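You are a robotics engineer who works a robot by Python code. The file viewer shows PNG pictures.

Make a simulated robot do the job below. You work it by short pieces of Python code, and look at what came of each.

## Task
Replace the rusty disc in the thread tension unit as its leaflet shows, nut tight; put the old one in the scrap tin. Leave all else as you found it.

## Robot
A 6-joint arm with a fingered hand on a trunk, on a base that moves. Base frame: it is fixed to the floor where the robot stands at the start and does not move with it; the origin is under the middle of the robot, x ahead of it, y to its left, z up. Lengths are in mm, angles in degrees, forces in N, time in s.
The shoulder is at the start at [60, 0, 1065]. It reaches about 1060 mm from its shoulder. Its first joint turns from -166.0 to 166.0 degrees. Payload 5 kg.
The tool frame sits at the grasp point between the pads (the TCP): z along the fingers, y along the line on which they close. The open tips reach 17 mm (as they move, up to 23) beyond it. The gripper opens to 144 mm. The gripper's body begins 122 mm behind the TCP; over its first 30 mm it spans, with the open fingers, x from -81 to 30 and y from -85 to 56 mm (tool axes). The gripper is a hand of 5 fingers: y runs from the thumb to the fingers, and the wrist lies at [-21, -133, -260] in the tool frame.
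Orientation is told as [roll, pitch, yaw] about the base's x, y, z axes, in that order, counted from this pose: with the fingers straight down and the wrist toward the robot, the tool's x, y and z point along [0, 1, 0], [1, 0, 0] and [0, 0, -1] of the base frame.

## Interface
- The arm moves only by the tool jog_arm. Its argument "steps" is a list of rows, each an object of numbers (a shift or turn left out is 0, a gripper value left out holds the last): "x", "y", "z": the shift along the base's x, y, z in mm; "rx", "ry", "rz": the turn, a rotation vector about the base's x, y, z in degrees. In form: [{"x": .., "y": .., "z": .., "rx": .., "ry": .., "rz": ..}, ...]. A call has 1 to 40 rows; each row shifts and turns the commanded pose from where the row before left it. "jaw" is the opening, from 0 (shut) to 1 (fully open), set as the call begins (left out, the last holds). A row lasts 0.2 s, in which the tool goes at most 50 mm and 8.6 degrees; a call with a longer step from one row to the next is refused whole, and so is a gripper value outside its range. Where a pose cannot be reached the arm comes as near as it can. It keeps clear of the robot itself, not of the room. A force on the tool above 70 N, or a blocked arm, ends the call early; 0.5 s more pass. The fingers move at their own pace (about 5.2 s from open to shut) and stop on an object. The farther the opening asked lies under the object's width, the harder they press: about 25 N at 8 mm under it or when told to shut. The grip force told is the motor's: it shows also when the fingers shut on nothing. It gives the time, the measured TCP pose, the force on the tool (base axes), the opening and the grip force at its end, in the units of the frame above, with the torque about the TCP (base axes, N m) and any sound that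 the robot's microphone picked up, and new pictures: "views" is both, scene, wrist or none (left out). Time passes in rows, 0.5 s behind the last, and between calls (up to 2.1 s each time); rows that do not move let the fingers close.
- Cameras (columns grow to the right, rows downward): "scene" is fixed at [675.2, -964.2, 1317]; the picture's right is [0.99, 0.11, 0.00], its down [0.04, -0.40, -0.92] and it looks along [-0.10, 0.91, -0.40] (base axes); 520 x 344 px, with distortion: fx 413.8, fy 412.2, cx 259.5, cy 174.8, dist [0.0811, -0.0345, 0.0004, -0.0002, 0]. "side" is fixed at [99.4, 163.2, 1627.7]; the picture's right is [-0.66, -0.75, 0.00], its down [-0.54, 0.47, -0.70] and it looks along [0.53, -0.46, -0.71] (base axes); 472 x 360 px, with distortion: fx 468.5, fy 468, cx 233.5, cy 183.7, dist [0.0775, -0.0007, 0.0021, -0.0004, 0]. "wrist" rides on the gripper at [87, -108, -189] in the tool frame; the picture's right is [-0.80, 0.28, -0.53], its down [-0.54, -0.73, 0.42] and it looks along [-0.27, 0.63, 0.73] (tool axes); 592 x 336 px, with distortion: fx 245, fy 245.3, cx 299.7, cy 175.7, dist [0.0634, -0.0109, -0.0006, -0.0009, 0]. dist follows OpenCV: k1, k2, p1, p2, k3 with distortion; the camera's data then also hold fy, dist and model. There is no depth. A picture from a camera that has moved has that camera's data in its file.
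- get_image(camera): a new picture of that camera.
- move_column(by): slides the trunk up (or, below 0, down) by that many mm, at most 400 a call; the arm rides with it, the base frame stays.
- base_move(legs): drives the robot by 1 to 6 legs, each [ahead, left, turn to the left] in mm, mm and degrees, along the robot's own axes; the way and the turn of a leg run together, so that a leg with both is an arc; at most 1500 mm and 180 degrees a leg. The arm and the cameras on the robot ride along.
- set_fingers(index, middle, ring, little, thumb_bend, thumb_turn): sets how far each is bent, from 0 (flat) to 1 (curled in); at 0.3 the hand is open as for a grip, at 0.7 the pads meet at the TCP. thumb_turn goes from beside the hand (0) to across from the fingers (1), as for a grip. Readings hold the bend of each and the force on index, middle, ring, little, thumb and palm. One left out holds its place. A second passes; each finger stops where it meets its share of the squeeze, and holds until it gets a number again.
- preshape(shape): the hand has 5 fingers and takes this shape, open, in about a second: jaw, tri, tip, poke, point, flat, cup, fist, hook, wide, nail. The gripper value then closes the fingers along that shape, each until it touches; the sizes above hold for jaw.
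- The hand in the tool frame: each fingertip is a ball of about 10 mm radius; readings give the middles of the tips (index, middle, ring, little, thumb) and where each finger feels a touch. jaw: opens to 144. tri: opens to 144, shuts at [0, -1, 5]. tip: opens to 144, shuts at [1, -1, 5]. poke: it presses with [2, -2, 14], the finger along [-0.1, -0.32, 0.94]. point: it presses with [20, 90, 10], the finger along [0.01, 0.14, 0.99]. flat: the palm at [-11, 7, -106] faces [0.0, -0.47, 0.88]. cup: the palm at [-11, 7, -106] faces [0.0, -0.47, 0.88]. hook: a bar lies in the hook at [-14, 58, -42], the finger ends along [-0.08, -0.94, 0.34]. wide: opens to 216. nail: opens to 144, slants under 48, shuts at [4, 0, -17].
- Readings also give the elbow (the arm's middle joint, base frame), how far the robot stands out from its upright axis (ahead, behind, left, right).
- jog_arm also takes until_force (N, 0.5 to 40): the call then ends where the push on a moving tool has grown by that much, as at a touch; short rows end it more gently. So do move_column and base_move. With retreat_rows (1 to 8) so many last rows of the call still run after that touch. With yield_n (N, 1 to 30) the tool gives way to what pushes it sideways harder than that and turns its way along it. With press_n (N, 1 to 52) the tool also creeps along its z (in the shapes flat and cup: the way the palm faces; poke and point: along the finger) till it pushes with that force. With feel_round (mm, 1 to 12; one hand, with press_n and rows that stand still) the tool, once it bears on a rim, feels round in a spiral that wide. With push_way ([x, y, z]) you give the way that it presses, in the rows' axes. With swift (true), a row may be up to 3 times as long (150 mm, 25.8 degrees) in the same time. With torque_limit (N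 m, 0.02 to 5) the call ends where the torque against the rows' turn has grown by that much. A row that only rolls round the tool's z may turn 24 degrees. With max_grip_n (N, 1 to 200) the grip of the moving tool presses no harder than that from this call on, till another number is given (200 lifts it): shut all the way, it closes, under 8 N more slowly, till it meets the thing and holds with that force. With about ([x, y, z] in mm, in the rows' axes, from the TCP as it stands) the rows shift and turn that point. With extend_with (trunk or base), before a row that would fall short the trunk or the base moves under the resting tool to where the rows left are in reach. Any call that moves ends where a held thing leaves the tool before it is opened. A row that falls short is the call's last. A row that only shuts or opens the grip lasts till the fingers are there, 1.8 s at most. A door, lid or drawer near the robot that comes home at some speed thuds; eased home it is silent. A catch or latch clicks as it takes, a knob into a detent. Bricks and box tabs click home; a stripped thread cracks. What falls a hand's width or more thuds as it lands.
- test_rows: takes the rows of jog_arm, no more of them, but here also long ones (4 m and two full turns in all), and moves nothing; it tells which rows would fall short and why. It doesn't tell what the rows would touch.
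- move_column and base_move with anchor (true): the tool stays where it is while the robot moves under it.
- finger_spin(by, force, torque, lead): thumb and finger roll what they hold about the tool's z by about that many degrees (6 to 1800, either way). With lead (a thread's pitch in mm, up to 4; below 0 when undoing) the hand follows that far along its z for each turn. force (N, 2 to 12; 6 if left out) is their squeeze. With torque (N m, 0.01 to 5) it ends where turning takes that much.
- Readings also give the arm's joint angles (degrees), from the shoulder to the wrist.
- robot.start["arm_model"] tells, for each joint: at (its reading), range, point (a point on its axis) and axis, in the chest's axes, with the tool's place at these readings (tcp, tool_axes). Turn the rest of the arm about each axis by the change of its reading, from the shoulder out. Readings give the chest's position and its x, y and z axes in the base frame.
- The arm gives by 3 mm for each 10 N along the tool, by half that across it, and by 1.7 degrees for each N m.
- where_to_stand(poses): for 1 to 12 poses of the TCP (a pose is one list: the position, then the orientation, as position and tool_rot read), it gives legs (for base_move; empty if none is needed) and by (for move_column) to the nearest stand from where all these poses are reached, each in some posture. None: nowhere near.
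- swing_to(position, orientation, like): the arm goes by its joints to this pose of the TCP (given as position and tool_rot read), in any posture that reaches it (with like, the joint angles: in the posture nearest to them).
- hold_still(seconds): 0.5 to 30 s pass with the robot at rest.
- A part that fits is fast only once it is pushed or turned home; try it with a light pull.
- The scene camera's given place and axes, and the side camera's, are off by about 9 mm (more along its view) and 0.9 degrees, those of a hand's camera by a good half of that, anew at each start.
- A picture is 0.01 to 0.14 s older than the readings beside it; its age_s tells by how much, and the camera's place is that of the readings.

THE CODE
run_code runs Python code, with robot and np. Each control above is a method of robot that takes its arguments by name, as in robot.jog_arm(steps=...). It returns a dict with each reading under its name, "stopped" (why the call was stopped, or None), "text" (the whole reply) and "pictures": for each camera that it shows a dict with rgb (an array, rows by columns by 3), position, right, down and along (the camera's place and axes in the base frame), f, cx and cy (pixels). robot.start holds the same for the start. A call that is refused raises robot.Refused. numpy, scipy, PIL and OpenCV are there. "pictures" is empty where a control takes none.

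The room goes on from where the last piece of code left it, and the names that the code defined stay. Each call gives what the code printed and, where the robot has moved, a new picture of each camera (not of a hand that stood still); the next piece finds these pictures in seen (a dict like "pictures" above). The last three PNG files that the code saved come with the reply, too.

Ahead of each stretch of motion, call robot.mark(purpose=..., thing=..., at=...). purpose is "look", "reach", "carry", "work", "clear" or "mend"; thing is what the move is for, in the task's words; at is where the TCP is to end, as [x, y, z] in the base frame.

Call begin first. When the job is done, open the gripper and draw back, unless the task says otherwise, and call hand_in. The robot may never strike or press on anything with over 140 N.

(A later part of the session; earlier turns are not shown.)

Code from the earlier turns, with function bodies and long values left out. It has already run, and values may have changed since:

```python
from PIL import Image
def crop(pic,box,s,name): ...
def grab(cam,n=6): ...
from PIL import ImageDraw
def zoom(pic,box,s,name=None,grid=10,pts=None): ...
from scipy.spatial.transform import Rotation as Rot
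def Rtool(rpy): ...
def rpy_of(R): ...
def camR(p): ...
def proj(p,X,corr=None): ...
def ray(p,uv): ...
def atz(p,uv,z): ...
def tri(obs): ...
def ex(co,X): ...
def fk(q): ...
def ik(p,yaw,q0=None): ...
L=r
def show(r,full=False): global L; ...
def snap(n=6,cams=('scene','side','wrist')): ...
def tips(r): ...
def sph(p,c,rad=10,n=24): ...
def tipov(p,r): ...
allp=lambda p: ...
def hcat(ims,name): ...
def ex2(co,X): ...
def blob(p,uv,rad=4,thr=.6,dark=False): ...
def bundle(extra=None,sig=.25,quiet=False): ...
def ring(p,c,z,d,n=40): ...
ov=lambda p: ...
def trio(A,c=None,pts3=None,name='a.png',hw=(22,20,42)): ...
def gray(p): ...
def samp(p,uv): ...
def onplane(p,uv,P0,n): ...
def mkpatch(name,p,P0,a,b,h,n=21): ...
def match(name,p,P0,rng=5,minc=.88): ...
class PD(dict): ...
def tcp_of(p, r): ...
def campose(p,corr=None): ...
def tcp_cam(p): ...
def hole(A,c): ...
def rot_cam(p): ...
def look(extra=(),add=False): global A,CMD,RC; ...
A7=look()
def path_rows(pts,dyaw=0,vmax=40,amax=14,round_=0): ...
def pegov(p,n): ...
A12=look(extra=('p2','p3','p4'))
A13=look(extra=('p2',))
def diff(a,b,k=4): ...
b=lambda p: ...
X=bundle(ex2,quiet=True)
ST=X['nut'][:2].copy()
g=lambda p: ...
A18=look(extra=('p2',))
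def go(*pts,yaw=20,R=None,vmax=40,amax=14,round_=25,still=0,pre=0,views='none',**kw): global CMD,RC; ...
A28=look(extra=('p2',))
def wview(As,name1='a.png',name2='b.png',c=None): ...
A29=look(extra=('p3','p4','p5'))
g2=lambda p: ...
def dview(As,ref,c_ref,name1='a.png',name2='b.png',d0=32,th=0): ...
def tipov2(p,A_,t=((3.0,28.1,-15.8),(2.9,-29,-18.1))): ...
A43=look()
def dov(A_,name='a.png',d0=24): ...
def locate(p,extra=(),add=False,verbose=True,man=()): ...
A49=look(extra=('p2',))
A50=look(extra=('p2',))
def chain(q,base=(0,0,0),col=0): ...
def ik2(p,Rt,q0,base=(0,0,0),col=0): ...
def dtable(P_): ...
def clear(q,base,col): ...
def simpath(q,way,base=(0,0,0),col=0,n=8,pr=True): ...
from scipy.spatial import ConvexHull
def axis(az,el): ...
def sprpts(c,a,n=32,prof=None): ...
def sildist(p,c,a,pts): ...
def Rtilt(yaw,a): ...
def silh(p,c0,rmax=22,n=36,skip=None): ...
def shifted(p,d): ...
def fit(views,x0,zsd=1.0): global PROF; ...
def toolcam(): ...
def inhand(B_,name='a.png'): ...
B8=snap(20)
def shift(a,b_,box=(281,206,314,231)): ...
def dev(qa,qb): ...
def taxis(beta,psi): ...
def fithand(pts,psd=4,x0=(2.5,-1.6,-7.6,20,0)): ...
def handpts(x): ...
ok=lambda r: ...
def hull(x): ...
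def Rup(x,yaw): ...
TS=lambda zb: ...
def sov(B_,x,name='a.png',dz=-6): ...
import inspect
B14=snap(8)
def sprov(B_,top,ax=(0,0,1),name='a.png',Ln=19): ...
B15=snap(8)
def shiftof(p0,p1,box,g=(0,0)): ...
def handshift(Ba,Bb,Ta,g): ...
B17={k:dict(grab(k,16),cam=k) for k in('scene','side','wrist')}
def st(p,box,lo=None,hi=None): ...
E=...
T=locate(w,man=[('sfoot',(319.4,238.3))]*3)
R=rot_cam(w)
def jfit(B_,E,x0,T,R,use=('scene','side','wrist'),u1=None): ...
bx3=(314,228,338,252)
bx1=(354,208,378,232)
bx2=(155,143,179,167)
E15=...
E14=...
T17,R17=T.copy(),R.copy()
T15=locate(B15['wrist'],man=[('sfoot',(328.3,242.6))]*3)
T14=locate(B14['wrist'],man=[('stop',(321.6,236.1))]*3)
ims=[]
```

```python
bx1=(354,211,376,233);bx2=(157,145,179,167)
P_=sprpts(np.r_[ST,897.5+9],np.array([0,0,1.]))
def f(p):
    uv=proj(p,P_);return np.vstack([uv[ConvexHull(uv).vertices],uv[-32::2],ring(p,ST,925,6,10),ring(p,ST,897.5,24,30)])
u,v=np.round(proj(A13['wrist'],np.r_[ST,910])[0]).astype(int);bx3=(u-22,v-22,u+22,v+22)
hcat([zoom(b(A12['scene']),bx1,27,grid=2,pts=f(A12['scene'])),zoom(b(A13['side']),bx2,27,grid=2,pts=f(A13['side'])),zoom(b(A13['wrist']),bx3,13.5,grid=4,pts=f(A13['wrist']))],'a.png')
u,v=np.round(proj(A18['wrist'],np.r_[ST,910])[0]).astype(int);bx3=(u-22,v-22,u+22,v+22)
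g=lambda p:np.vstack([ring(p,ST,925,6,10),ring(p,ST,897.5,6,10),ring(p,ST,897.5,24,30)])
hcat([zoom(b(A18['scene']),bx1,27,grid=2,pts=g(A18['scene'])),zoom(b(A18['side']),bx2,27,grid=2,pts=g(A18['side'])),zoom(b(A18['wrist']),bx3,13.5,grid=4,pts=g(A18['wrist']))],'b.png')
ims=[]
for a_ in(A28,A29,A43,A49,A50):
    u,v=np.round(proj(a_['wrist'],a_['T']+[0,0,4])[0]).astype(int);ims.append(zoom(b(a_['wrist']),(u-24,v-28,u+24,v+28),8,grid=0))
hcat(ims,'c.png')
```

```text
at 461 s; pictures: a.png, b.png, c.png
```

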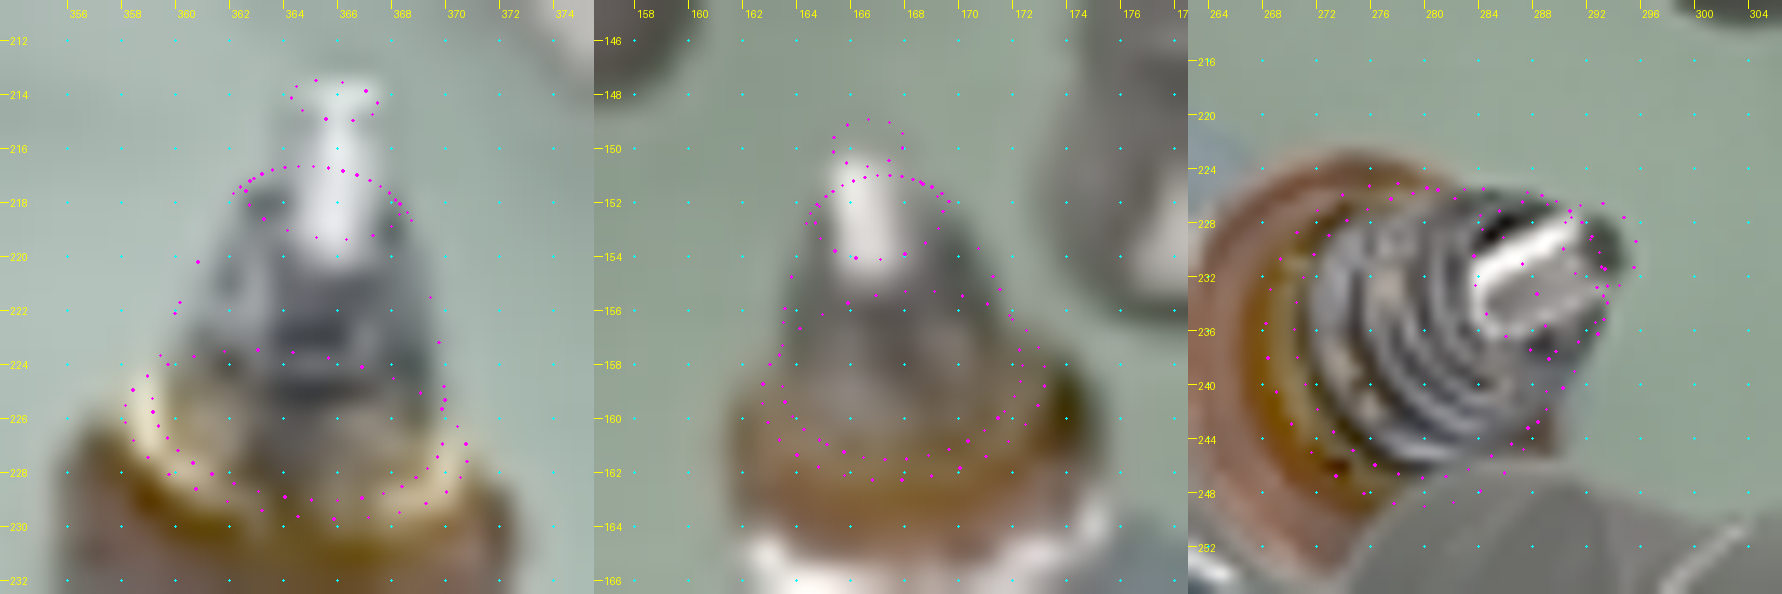

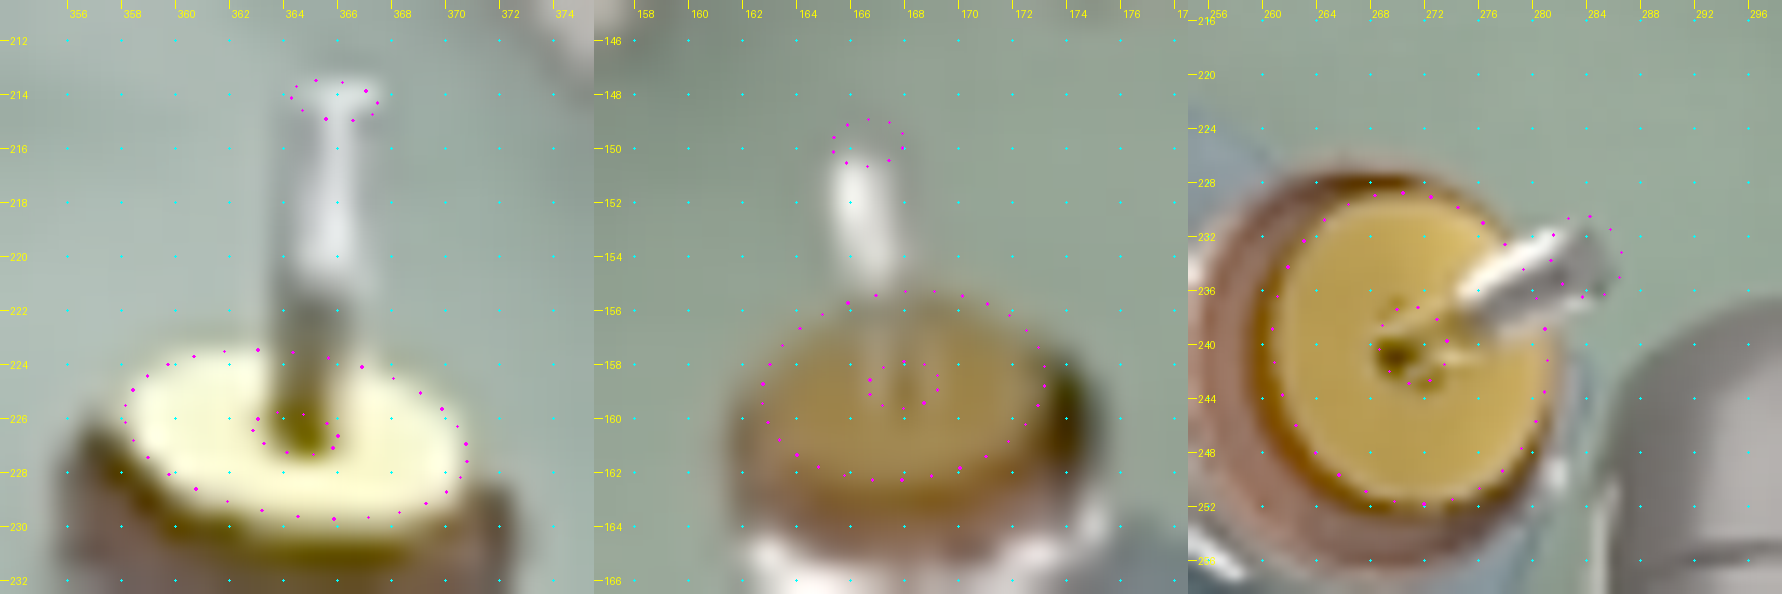

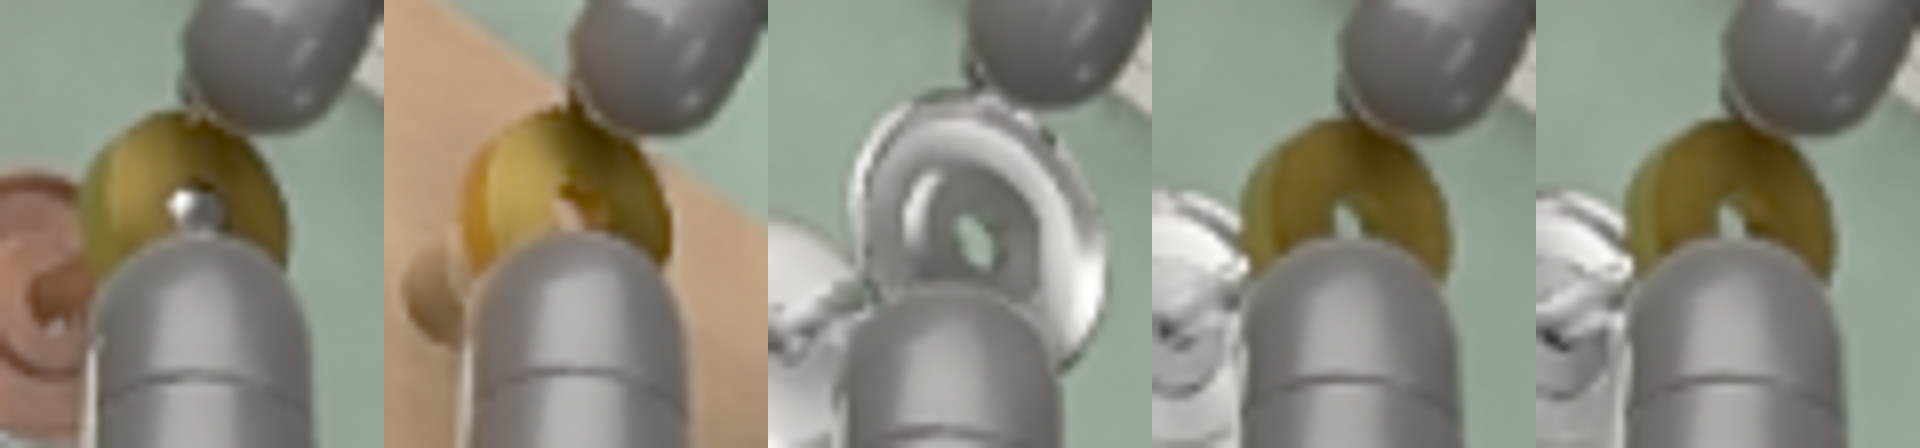

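```python
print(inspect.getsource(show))
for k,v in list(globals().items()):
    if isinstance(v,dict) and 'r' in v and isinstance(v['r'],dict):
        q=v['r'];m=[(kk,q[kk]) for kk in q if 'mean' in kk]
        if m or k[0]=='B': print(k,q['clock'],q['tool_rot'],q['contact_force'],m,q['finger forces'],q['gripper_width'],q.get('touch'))
r=robot.hold_still(seconds=5);show(r)
```

```text
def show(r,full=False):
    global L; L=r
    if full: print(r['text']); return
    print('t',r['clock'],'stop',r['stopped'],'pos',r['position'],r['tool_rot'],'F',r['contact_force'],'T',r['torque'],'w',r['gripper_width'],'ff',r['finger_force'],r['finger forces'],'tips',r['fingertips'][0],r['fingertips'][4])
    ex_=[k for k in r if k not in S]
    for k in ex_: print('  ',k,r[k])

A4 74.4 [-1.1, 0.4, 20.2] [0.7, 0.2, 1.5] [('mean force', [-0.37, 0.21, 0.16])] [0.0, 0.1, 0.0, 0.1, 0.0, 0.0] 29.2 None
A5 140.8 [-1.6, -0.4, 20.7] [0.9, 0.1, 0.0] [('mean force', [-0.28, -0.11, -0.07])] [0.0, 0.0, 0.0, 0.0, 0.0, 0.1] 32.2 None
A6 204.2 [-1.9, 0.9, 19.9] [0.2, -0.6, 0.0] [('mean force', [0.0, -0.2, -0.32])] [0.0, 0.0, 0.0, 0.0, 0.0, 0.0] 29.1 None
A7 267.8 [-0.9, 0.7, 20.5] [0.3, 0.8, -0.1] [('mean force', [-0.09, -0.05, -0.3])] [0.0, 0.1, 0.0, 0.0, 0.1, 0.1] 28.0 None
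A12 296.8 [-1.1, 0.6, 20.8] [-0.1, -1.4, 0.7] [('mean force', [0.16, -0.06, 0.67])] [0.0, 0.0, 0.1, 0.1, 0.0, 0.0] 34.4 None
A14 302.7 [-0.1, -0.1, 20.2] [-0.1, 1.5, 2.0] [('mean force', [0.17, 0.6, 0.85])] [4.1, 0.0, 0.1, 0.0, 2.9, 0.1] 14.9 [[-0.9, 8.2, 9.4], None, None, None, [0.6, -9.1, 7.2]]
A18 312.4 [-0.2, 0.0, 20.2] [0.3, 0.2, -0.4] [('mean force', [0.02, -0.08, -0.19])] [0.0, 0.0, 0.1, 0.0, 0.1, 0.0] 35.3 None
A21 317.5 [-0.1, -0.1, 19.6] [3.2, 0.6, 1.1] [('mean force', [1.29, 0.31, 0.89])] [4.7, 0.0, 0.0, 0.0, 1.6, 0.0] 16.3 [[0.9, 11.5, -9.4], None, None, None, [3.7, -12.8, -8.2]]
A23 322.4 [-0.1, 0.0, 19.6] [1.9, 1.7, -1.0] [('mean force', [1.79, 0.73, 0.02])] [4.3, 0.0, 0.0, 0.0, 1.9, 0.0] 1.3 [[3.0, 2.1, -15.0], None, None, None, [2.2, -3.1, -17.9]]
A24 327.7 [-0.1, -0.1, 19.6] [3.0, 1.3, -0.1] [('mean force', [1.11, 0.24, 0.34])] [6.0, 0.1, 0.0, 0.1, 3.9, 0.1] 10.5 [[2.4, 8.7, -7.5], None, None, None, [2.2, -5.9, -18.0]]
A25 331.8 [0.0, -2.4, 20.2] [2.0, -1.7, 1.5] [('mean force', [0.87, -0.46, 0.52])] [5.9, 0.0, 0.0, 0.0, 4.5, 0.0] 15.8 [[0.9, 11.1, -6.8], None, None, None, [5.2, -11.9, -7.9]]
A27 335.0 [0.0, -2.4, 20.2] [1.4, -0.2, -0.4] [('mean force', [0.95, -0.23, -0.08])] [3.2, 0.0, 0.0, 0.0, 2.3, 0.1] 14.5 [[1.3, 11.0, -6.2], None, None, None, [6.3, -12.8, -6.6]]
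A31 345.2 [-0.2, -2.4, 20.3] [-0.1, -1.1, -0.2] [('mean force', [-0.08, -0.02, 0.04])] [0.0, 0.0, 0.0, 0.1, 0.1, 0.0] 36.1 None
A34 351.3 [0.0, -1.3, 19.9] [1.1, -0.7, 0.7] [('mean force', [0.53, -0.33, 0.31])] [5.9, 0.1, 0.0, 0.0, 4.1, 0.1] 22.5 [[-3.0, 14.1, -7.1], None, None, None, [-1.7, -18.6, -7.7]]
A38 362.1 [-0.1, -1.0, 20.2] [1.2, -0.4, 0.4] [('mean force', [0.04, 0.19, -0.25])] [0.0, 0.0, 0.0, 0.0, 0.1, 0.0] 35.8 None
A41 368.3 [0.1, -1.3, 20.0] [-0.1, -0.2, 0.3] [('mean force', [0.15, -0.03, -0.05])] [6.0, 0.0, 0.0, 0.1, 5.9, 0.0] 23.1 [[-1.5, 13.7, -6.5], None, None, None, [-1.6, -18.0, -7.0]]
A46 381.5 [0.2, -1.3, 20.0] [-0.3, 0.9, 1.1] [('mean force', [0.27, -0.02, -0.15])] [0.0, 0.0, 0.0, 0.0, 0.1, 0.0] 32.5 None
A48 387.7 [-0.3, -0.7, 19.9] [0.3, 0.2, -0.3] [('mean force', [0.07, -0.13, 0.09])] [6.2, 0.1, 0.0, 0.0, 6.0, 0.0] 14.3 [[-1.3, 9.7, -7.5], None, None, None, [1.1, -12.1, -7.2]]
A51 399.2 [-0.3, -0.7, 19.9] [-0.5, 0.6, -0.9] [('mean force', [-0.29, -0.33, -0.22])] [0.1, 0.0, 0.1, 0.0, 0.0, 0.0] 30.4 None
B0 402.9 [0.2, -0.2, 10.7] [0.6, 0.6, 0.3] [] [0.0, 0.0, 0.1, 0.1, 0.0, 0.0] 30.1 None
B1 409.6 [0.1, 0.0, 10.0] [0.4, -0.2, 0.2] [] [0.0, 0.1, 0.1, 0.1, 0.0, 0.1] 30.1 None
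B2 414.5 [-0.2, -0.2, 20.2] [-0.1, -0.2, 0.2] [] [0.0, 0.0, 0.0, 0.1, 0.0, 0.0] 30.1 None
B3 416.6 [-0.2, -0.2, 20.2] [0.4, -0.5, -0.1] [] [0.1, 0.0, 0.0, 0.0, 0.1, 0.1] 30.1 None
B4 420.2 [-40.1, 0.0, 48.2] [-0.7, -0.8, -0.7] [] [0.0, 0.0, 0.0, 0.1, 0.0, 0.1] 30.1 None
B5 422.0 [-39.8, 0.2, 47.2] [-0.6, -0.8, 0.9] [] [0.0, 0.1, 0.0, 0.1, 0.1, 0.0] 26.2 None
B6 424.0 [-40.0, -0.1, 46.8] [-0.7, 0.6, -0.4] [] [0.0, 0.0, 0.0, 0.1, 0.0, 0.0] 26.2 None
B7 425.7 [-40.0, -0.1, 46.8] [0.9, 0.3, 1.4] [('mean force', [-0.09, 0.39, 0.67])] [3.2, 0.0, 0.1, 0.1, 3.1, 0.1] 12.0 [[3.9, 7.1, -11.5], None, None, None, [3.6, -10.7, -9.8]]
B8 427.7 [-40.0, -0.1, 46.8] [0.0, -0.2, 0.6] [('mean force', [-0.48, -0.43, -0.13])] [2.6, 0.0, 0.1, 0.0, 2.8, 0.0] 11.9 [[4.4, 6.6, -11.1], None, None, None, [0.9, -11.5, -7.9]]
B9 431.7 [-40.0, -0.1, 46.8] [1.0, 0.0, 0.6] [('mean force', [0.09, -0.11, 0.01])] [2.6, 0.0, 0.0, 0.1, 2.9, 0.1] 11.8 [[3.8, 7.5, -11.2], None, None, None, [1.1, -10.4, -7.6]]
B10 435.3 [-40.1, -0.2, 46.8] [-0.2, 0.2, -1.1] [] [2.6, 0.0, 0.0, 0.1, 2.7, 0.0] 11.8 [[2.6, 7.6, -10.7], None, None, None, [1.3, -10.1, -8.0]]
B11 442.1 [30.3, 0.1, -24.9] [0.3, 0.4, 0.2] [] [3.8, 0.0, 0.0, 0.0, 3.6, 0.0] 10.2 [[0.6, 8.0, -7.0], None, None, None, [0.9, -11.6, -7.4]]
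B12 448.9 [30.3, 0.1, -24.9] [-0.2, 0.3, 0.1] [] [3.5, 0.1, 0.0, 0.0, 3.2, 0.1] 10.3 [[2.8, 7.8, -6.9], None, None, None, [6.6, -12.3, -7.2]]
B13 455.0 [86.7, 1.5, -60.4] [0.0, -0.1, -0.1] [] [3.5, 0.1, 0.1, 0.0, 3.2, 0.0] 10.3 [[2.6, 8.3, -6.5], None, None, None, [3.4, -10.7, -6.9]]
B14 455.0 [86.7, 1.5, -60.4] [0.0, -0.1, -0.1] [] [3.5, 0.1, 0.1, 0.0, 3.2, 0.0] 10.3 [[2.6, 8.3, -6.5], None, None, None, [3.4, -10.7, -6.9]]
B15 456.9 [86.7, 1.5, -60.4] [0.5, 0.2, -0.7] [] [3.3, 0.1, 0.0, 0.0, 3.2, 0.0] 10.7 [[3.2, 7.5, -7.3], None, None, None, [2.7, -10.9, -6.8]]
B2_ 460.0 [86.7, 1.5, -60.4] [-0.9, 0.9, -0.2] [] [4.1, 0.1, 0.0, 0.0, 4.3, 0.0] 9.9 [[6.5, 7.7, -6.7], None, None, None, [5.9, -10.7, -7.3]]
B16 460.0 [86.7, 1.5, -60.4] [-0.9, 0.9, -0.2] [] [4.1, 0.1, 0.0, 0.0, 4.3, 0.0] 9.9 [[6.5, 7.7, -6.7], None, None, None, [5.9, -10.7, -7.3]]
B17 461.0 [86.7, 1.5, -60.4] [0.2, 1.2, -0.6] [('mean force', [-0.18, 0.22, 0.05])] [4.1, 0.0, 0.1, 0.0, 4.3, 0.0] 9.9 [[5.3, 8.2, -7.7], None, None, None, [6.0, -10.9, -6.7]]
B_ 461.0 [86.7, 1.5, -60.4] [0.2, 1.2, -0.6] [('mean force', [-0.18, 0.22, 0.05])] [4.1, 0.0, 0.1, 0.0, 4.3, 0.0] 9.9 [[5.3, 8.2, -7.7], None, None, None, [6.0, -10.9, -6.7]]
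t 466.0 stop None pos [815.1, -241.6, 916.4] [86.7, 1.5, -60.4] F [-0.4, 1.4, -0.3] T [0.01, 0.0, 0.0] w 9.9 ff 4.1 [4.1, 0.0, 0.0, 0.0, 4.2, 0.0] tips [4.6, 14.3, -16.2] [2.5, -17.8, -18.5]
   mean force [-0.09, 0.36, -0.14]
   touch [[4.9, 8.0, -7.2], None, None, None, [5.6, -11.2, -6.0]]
at 466 s; pictures: scene, wrist, side
```

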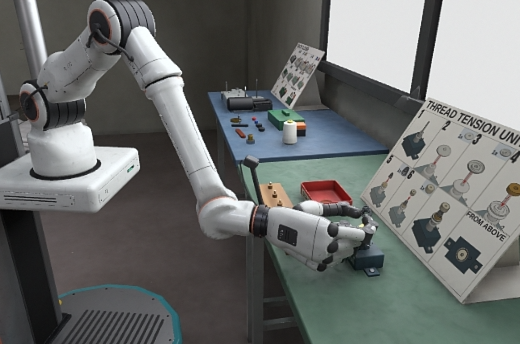

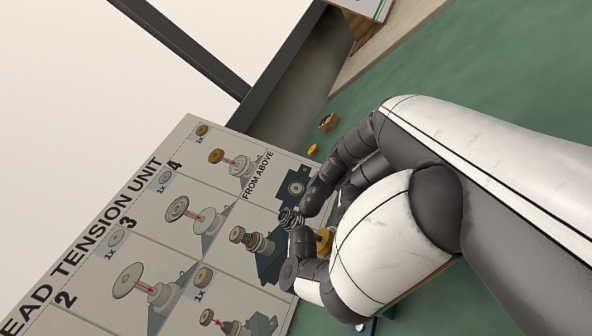

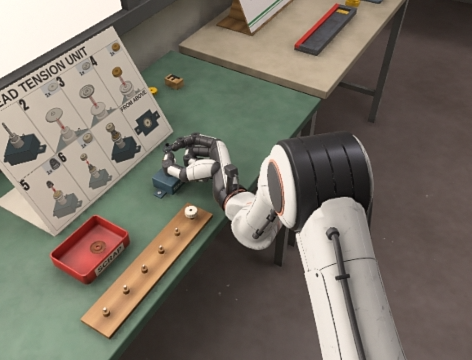

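```python
robot.mark(purpose='clear',thing='spring',at=[817.,-240.,916.])
r=robot.jog_arm(steps=[dict(x=0)]*3,jaw=15/144,views='none');show(r)
B18=snap(8);T=locate(B18['wrist'])
B2_={k:(dict(v,rgb=b(v)) if k in('scene','side','wrist') else v) for k,v in B18.items()}
trio(B2_,c=np.r_[ST,918],hw=(18,16,32),name='b.png')
```

```text
t 467.5 stop None pos [815.2, -241.7, 916.4] [86.7, 1.5, -60.4] F [0.6, -0.4, -0.8] T [0.01, -0.01, 0.01] w 15.3 ff 0.0 [0.0, 0.1, 0.0, 0.1, 0.0, 0.1] tips [4.0, 17.8, -16.6] [3.0, -18.8, -18.2]
   mean force [-0.08, 0.25, 0.09]
   joints allow a turn about the tool's z of [40.0, -70.0]
located [ 817.71 -240.35  917.07] n 9 rms 0.37 d [-1.41  0.47  2.33  0.02 -0.07 -0.06] sd [0.7  0.64 0.58]
at 468 s; pictures: scene, wrist, side, b.png
```

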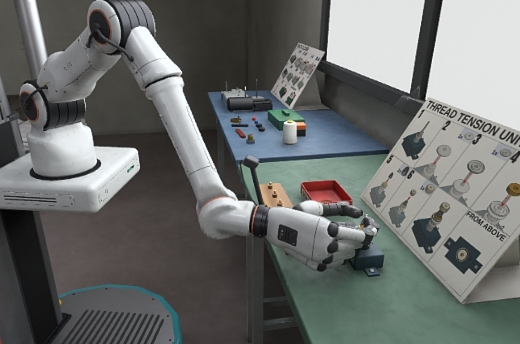

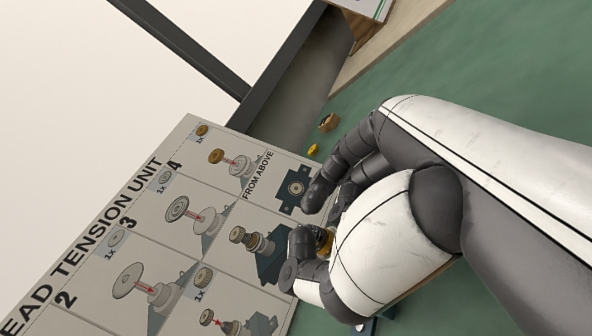

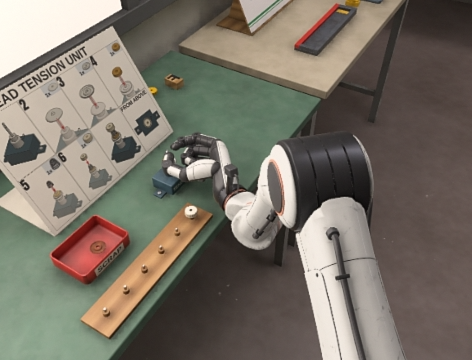

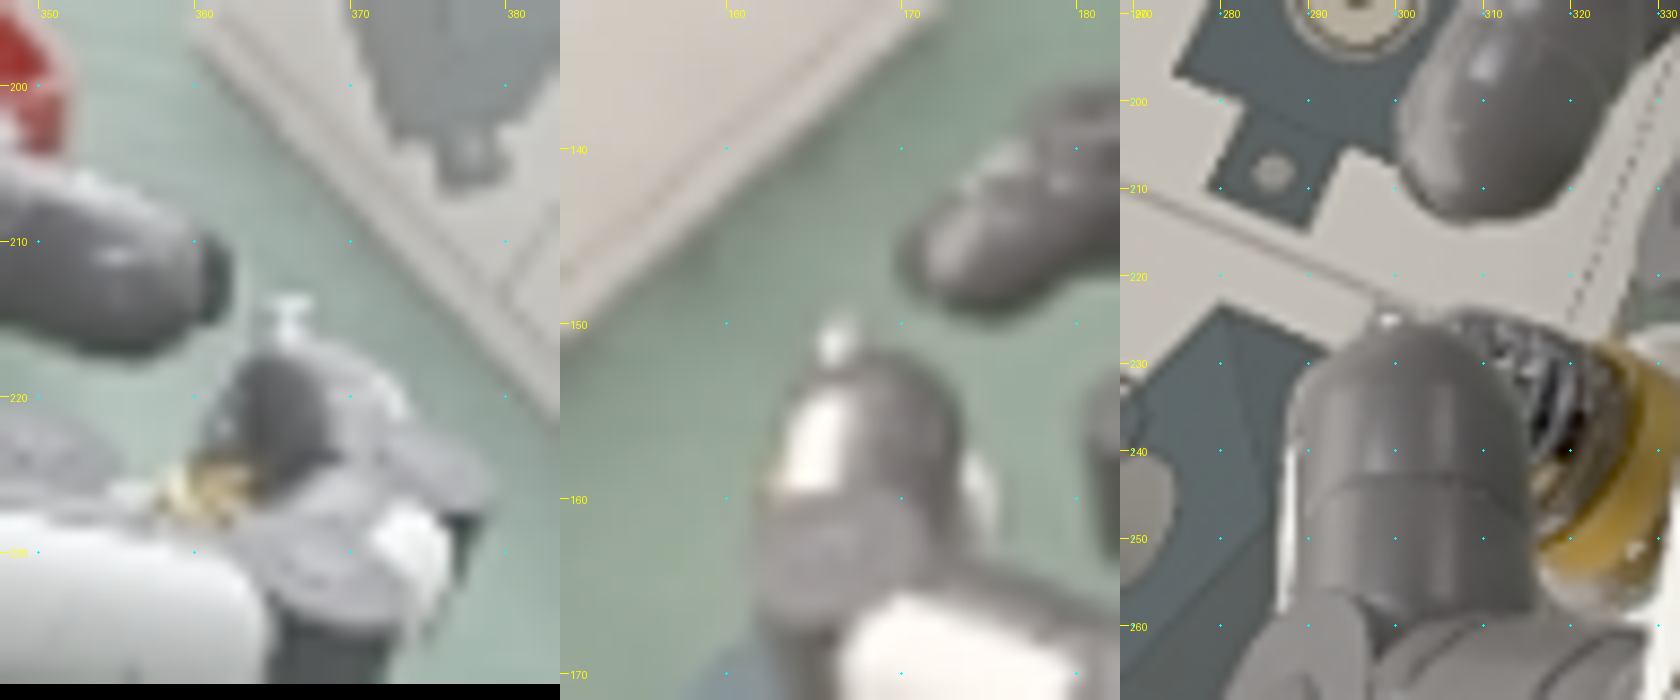

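```python
CMD=np.array([816.6,-240.3,916.6]);RC=R17.copy()
def mkrows(pts,R0,R1,vmax=40,amax=14,round_=25):
    rv=np.degrees(Rot.from_matrix(R1@R0.T).as_rotvec());a=np.linalg.norm(rv)+1e-9
    rows=path_rows(pts,a,vmax,amax,round_)
    for q in rows: q['rx'],q['ry'],q['rz']=[float(v) for v in rv*q['rz']/a]
    return rows
P1=CMD+[0,0,36]
rows=[dict(z=36)]+mkrows([P1,np.array([760,-225,985.]),np.array([690,-207,950.]),np.array([682.4,-204.5,890.])],RC,Rtool([0,0,20]))
print(len(rows));print(robot.test_rows(steps=rows)['text'])
```

```text
20
every row is in reach
fingertips at the last pose, as now bent (base frame): [[698.0, -195.0, 905.0], [682.0, -218.0, 957.0], [687.0, -242.0, 970.0], [691.0, -258.0, 979.0], [664.0, -209.0, 907.0]]
at 468 s; pictures: scene, wrist, side
```

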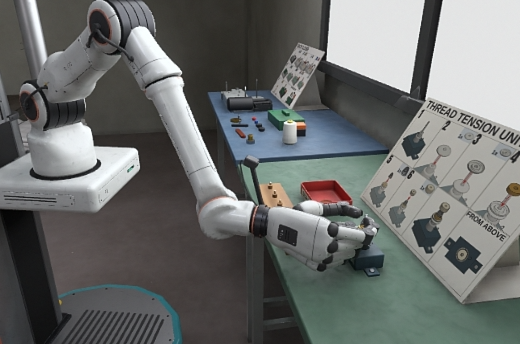

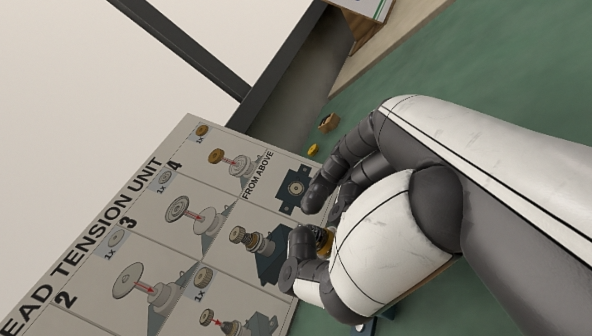

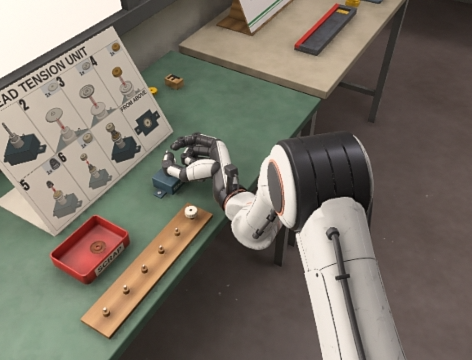

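```python
q=np.array(L['joint angles'],float);p=CMD.copy();R=RC.copy()
box=np.array([[x,y,z] for x in(-82,34) for y in(-94,91) for z in(-184,14)])
for row in rows:
    p=p+[row.get(k,0) for k in 'xyz'];R=Rot.from_rotvec(np.radians([row.get(k,0) for k in('rx','ry','rz')])).as_matrix()@R
    q,e=ik2(p,R,q,(0,0,0),0);_,_,pts=chain(q)
    print(p.round(),q.round(),round(e,1),'minz box',(p+box@R.T)[:,2].min().round(),'stud in tool',(R.T@(np.r_[ST,925]-p)).round(),'wrist',pts[5].round())
print(A12['r']['joint angles'],A7['r']['joint angles'])
for n in range(0,11):
    a_=globals().get('A%d'%n)
    if a_ and 'r' in a_:
        q_=a_['r'];print(n,q_.get('clock'),q_['position'],q_['tool_rot'],q_['gripper_width'],q_['finger forces'],q_['fingertips'][0],q_['fingertips'][4],a_.get('T'),q_.get('touch'))
print(hole(B18,[682.1,-204.2,856.3]) if False else '')
```

```text
[ 817. -240.  953.] [ 29.  46.  -0. 103. 136.  68. -97.] 0.0 minz box 868.0 stud in tool [-28.  -2.  -4.] wrist [ 524. -252.  949.]
[ 814. -240.  954.] [ 29.  46.  -0. 103. 135.  68. -97.] 0.0 minz box 870.0 stud in tool [-29.  -1.  -2.] wrist [ 522. -256.  953.]
[ 809. -238.  957.] [ 30.  45.  -0. 103. 131.  67. -97.] 0.0 minz box 872.0 stud in tool [-32.   2.   4.] wrist [ 517. -266.  962.]
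[ 799. -236.  963.] [ 32.  43.  -0. 103. 125.  65. -98.] 0.0 minz box 872.0 stud in tool [-36.   7.  13.] wrist [ 510. -280.  980.]
[ 789. -233.  968.] [ 34.  40.   0. 103. 118.  63. -98.] 0.0 minz box 874.0 stud in tool [-41.  14.  23.] wrist [ 504. -295. 1000.]
[ 778. -230.  974.] [ 35.  38.  -0. 103. 111.  61. -97.] 0.0 minz box 877.0 stud in tool [-45.  21.  33.] wrist [ 500. -308. 1022.]
[ 767. -227.  978.] [ 36.  36.   0. 102. 104.  60. -96.] 0.0 minz box 880.0 stud in tool [-47.  29.  42.] wrist [ 497. -319. 1043.]
[ 756. -224.  979.] [ 37.  35.  -0. 102.  97.  59. -96.] 0.0 minz box 882.0 stud in tool [-47.  40.  49.] wrist [ 494. -327. 1062.]
[ 744. -221.  977.] [ 38.  33.   0. 101.  90.  58. -95.] 0.0 minz box 881.0 stud in tool [-45.  51.  53.] wrist [ 493. -333. 1078.]
[ 733. -218.  972.] [ 38.  32.   0. 101.  83.  57. -95.] 0.0 minz box 879.0 stud in tool [-42.  64.  53.] wrist [ 494. -337. 1092.]
[ 723. -215.  966.] [ 38.  31.   0. 100.  77.  56. -95.] 0.0 minz box 879.0 stud in tool [-40.  76.  51.] wrist [ 496. -338. 1106.]
[ 712. -213.  961.] [ 38.  30.  -0.  99.  71.  55. -95.] 0.0 minz box 880.0 stud in tool [-41.  89.  47.] wrist [ 499. -336. 1119.]
[ 702. -210.  954.] [ 37.  29.  -0.  99.  65.  54. -95.] 0.0 minz box 881.0 stud in tool [-43. 100.  41.] wrist [ 503. -332. 1131.]
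[ 694. -208.  945.] [ 36.  29.  -0.  98.  60.  53. -95.] 0.0 minz box 880.0 stud in tool [-45. 109.  31.] wrist [ 509. -326. 1140.]
[ 689. -207.  934.] [ 35.  29.   0.  97.  55.  52. -95.] 0.0 minz box 879.0 stud in tool [-49. 115.  18.] wrist [ 519. -318. 1146.]
[ 687. -206.  922.] [ 33.  29.  -0.  96.  49.  50. -95.] 0.0 minz box 877.0 stud in tool [-54. 116.   3.] wrist [ 531. -308. 1149.]
[ 685. -205.  910.] [ 31.  29.   0.  95.  44.  48. -94.] 0.0 minz box 876.0 stud in tool [-61. 115. -12.] wrist [ 544. -296. 1151.]
[ 684. -205.  899.] [ 30.  30.   0.  95.  39.  46. -93.] 0.0 minz box 876.0 stud in tool [-69. 112. -25.] wrist [ 555. -283. 1151.]
[ 683. -205.  893.] [ 29.  30.  -0.  94.  36.  45. -93.] 0.0 minz box 876.0 stud in tool [-75. 109. -32.] wrist [ 562. -274. 1151.]
[ 682. -204.  890.] [ 28.  30.  -0.  94.  34.  45. -93.] 0.0 minz box 876.0 stud in tool [-78. 108. -35.] wrist [ 564. -270. 1150.]
[27.8, 32.9, 0.0, 95.3, 38.0, 41.1, -96.1] [25.5, 49.5, 0.0, 55.4, 15.4, 61.0, -77.6]
1 4.7 [661.6, -273.0, 1000.9] [0.1, 0.0, 19.8] 50.5 [0.1, 0.0, 0.0, 0.1, 0.0, 0.1] [1.0, 34.4, 5.5] [0.7, -35.8, 3.9] None None
2 6.7 [809.4, -241.0, 956.8] [0.2, 0.1, 19.8] 47.5 [0.1, 0.0, 0.0, 0.0, 0.0, 0.0] [0.2, 34.6, 6.4] [0.0, -35.0, 3.6] None None
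3 8.1 [810.6, -242.7, 927.5] [0.2, 0.0, 19.8] 38.0 [0.0, 0.1, 0.0, 0.1, 0.0, 0.0] [-0.1, 27.3, 6.5] [0.0, -30.7, 3.3] None None
4 74.4 [810.8, -241.0, 930.8] [-1.1, 0.4, 20.2] 29.2 [0.0, 0.1, 0.0, 0.1, 0.0, 0.0] [-0.1, 26.4, 6.0] [0.4, -27.1, 4.9] None None
5 140.8 [812.0, -240.1, 930.5] [-1.6, -0.4, 20.7] 32.2 [0.0, 0.0, 0.0, 0.0, 0.0, 0.1] [-0.1, 26.4, 6.0] [0.3, -27.3, 3.9] None None
6 204.2 [812.0, -241.8, 934.5] [-1.9, 0.9, 19.9] 29.1 [0.0, 0.0, 0.0, 0.0, 0.0, 0.0] [0.9, 25.3, 5.4] [0.1, -26.7, 3.2] [ 811.64 -240.77  933.72] None
7 267.8 [809.7, -241.1, 934.0] [-0.9, 0.7, 20.5] 28.0 [0.0, 0.1, 0.0, 0.0, 0.1, 0.1] [0.0, 24.8, 5.9] [-0.1, -27.3, 4.6] [ 810.3  -240.81  933.06] None
8 288.8 [812.3, -242.7, 939.6] [-1.1, 0.6, 20.8] 20.8 [6.1, 0.0, 0.0, 0.1, 6.1, 0.0] [0.6, 20.7, 6.0] [-0.3, -22.2, 3.8] [ 811.09 -242.    938.47] [[-0.9, 13.3, 6.3], None, None, None, [1.1, -12.6, 5.2]]
9 291.6 [683.0, -206.5, 867.9] [-1.1, 0.6, 20.8] 19.7 [22.8, 0.0, 0.0, 0.0, 22.9, 0.1] [1.3, 20.3, 5.8] [-0.4, -19.4, 4.1] [ 683.39 -206.21  868.2 ] [[-0.5, 13.6, 4.8], None, None, None, [0.5, -11.9, 2.9]]
10 293.7 [682.6, -206.4, 855.8] [-1.1, 0.6, 20.8] 19.4 [23.2, 0.1, 0.0, 0.1, 23.2, 0.0] [1.3, 20.3, 5.8] [0.0, -19.7, 4.2] [ 683.11 -206.4   855.28] [[0.1, 13.6, 5.1], None, None, None, [0.9, -12.6, 3.3]]
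at 468 s; pictures: none, as the robot has not moved
```

```python
robot.mark(purpose='clear',thing='spring',at=[float(v) for v in P1])
go(P1,yaw=None,vmax=14,amax=6,jaw=40/144)
robot.mark(purpose='reach',thing='nut',at=[682.4,-204.5,855.3])
r=robot.preshape(shape='tip');show(r)
go([760,-225,985.],[690,-207,950.],[682.4,-204.5,885.],yaw=20,jaw=37/144,max_grip_n=9,still=1)
C1=look(extra=('p2','p3','p4'))
print(hole(C1,[682.1,-204.2,856.3]))
trio(C1,c=[682,-204,862],name='a.png')
hcat([zoom(b(C1['scene']),(345,205,385,250),12,grid=0),zoom(b(A12['scene']),(345,205,385,250),12,grid=0)],'b.png')
```

```text
t 468.9 stop None pos [817.5, -241.4, 953.9] [86.7, 1.5, -60.4] F [0.3, 0.7, 0.0] T [0.01, 0.0, -0.02] w 37.4 ff 0.1 [0.1, 0.0, 0.0, 0.0, 0.0, 0.0] tips [3.7, 30.1, -16.5] [2.0, -30.4, -17.5]
   joints allow a turn about the tool's z of [40.0, -70.0]
t 469.8 stop None pos [817.5, -241.4, 953.5] [86.7, 1.5, -60.4] F [0.0, -0.5, 0.1] T [-0.03, 0.0, 0.03] w 134.4 ff 0.1 [0.0, 0.0, 0.0, 0.0, 0.0, 0.0] tips [0.4, 76.7, 6.5] [0.8, -80.8, 3.3]
t 474.0 stop None pos [683.6, -205.1, 884.9] [0.1, 0.6, 20.1] F [0.1, 0.0, 0.7] T [-0.04, 0.01, 0.01] w 35.4 ff 0.0 [0.0, 0.0, 0.1, 0.1, 0.1, 0.0] tips [0.6, 28.1, 4.8] [0.3, -30.1, 5.1]
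   joints allow a turn about the tool's z of [20.0, -80.0]
located [ 683.12 -204.4   883.98] n 12 rms 0.4 d [ 0.48 -0.02  0.24  0.08 -0.02  0.03] sd [0.39 0.36 0.32]
rpy [ 0.11  0.61 19.92]
(array([ 682.33, -204.45,  856.16]), [array([298.49, 231.  ]), array([190.4 , 209.54]), array([283.43, 235.81])])
at 474 s; pictures: scene, wrist, side, a.png, b.png
```

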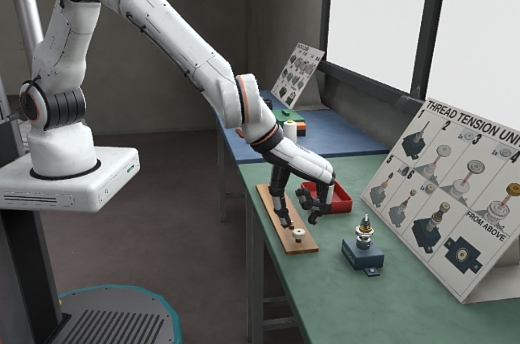

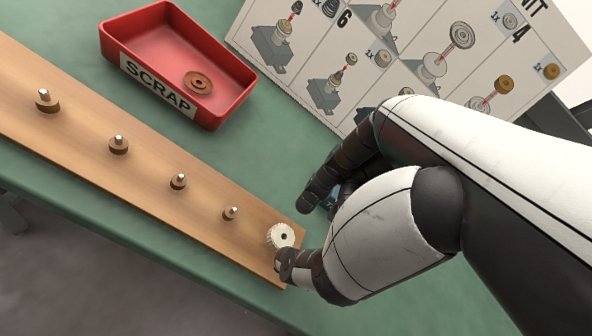

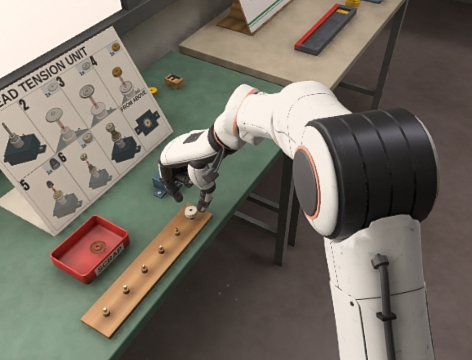

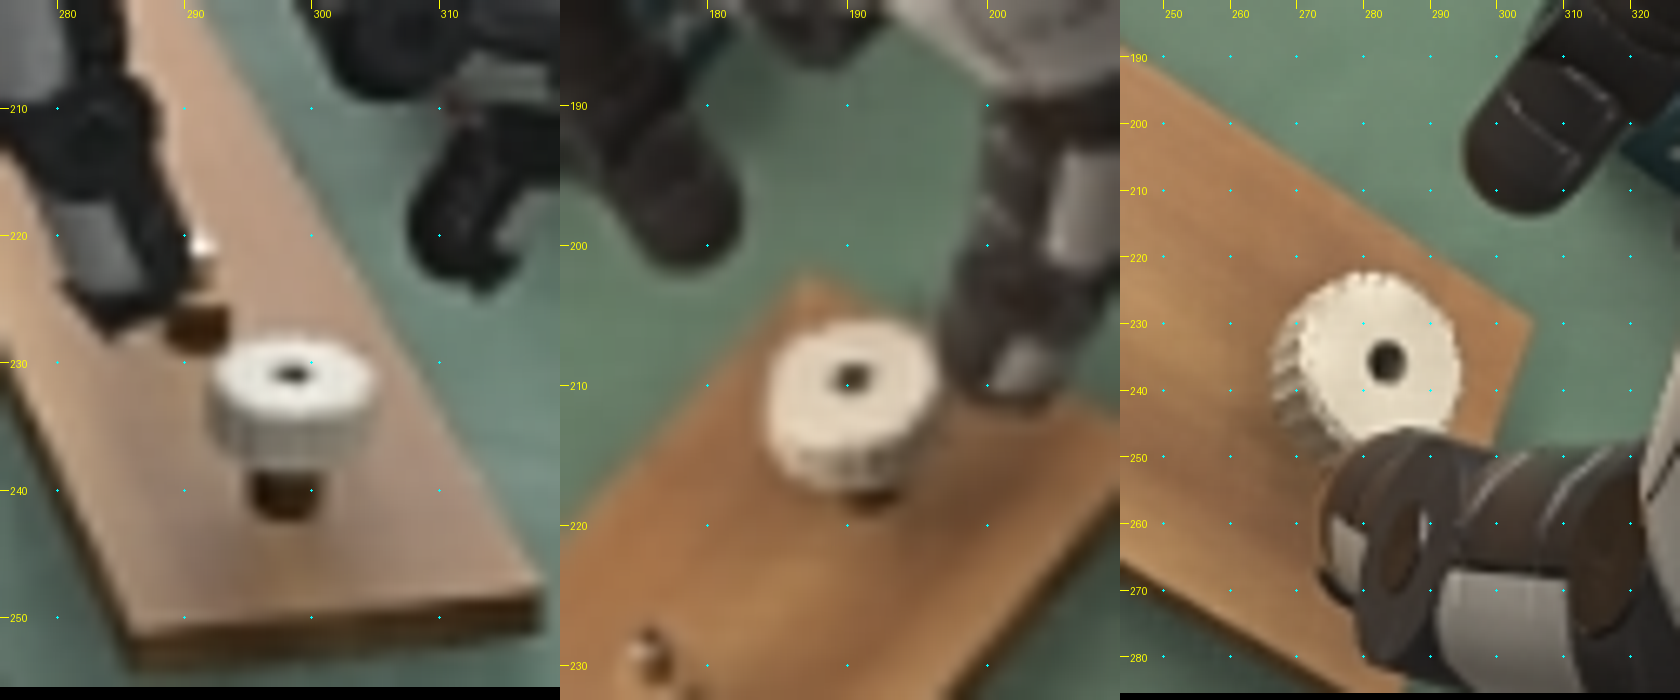

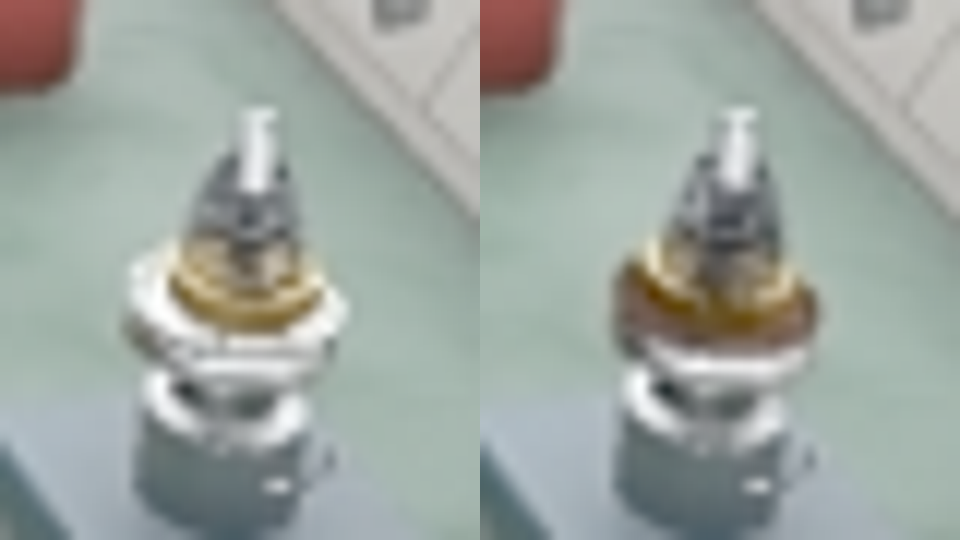

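```python
go([682.9,-204.6,855.2],vmax=10,amax=5,still=1)
C2=look(extra=('p2','p3','p4'))
print(hole(C2,[682.3,-204.4,856.2]))
trio(C2,c=[682,-204,855],name='a.png')
```

```text
t 475.3 stop None pos [680.0, -205.9, 856.6] [0.0, 0.1, 20.1] F [-0.1, -0.4, -0.8] T [0.06, -0.01, -0.02] w 35.4 ff 0.1 [0.1, 0.0, 0.0, 0.1, 0.0, 0.1] tips [0.6, 28.1, 4.8] [0.3, -30.1, 5.1]
   joints allow a turn about the tool's z of [20.0, -80.0]
located [ 682.37 -204.77  855.79] n 8 rms 0.32 d [ 0.55  0.01 -0.14  0.05  0.07  0.09] sd [0.35 0.33 0.31]
rpy [ 0.07  0.16 19.96]
(array([ 682.41, -204.45,  856.14]), [array([298.54, 230.99]), array([190.38, 209.53]), array([298.79, 227.54])])
at 475 s; pictures: scene, wrist, side, a.png
```

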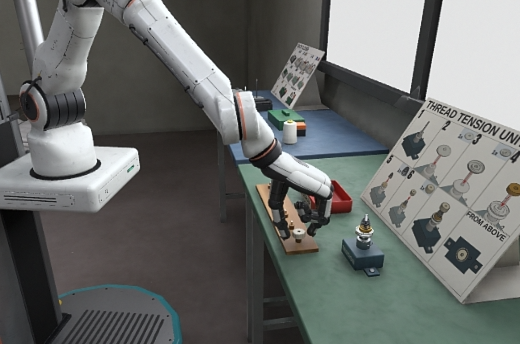

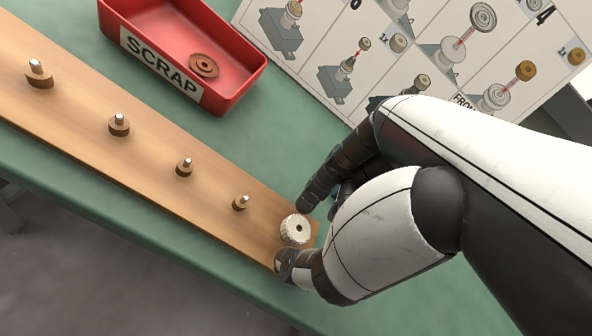

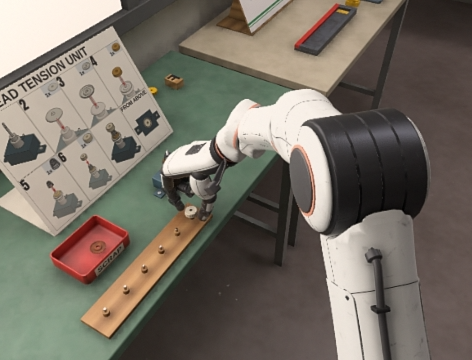

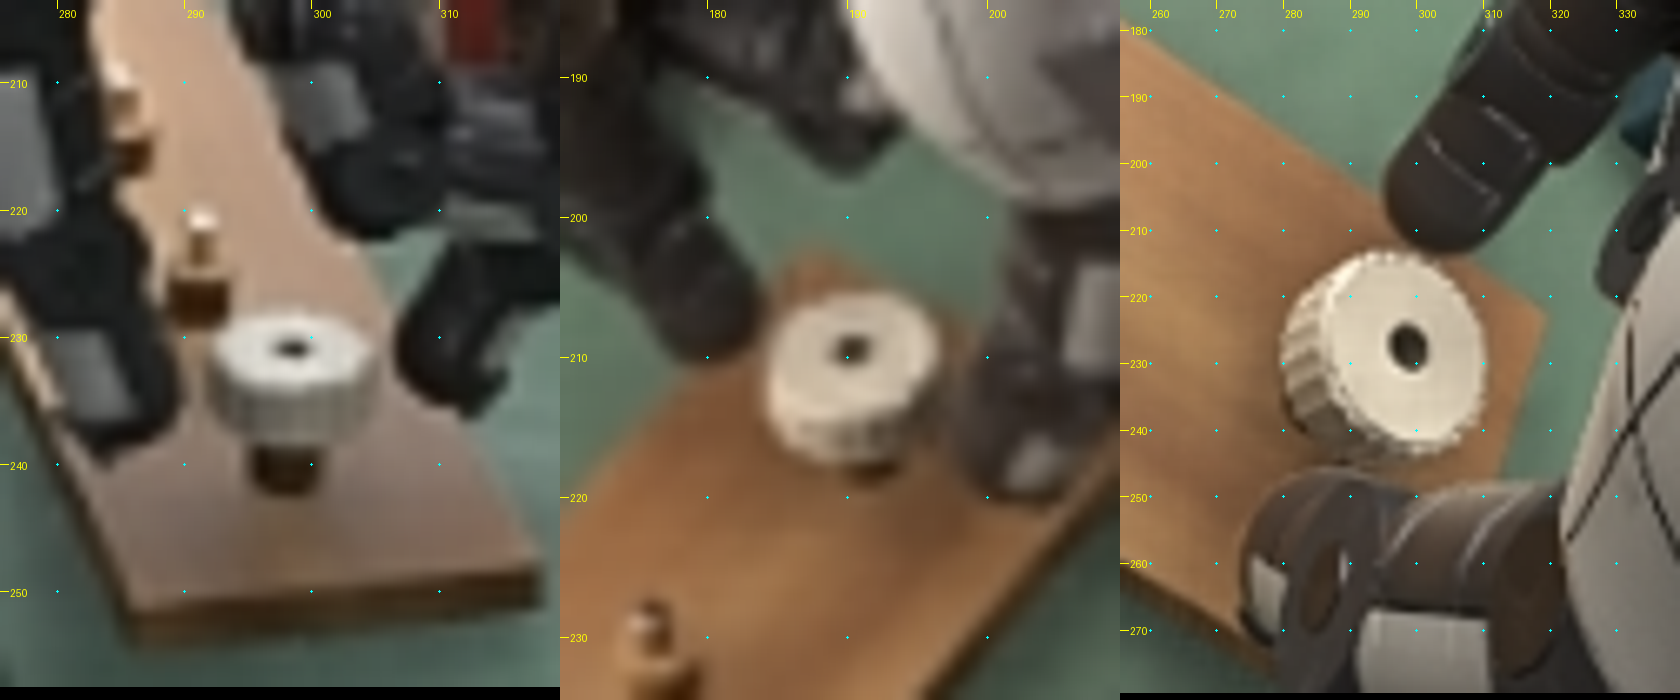

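```python
r=robot.jog_arm(steps=[dict(x=.4,y=.15,z=-.4)]+[dict(x=0)]*5,jaw=0,max_grip_n=9,views='none');show(r)
C3=look(extra=('p2','p3','p4'))
h_,uv_=hole(C3,[682.3,-204.4,856.2]);print(h_,uv_,RC.T@(h_-CMD))
trio(C3,c=[682,-204,855],name='a.png',pts3=lambda p:np.vstack([ring(p,h_[:2],h_[2],26.5,24)]))
```

```text
t 477.5 stop None pos [683.9, -204.0, 854.3] [0.0, 0.1, 20.1] F [0.0, 0.5, 0.3] T [0.02, 0.02, -0.01] w 23.2 ff 8.8 [7.9, 0.0, 0.1, 0.0, 7.9, 0.0] tips [0.8, 20.0, 5.2] [0.6, -21.8, 4.2]
   mean force [0.21, 0.12, -0.17]
   touch [[-0.5, 13.3, 5.2], None, None, None, [0.9, -12.8, 4.1]]
   joints allow a turn about the tool's z of [20.0, -80.0]
located [ 682.82 -204.34  854.66] n 8 rms 0.37 d [ 0.82  1.39  0.77 -0.06  0.08 -0.06] sd [0.36 0.34 0.32]
rpy [ 0.09  0.1  19.98]
[ 682.95 -204.12  856.61] [array([298.86, 230.7 ]), array([190.1 , 209.34]), array([299.84, 227.21])] [ 0.16  0.2  -1.95]
at 478 s; pictures: scene, wrist, side, a.png
```

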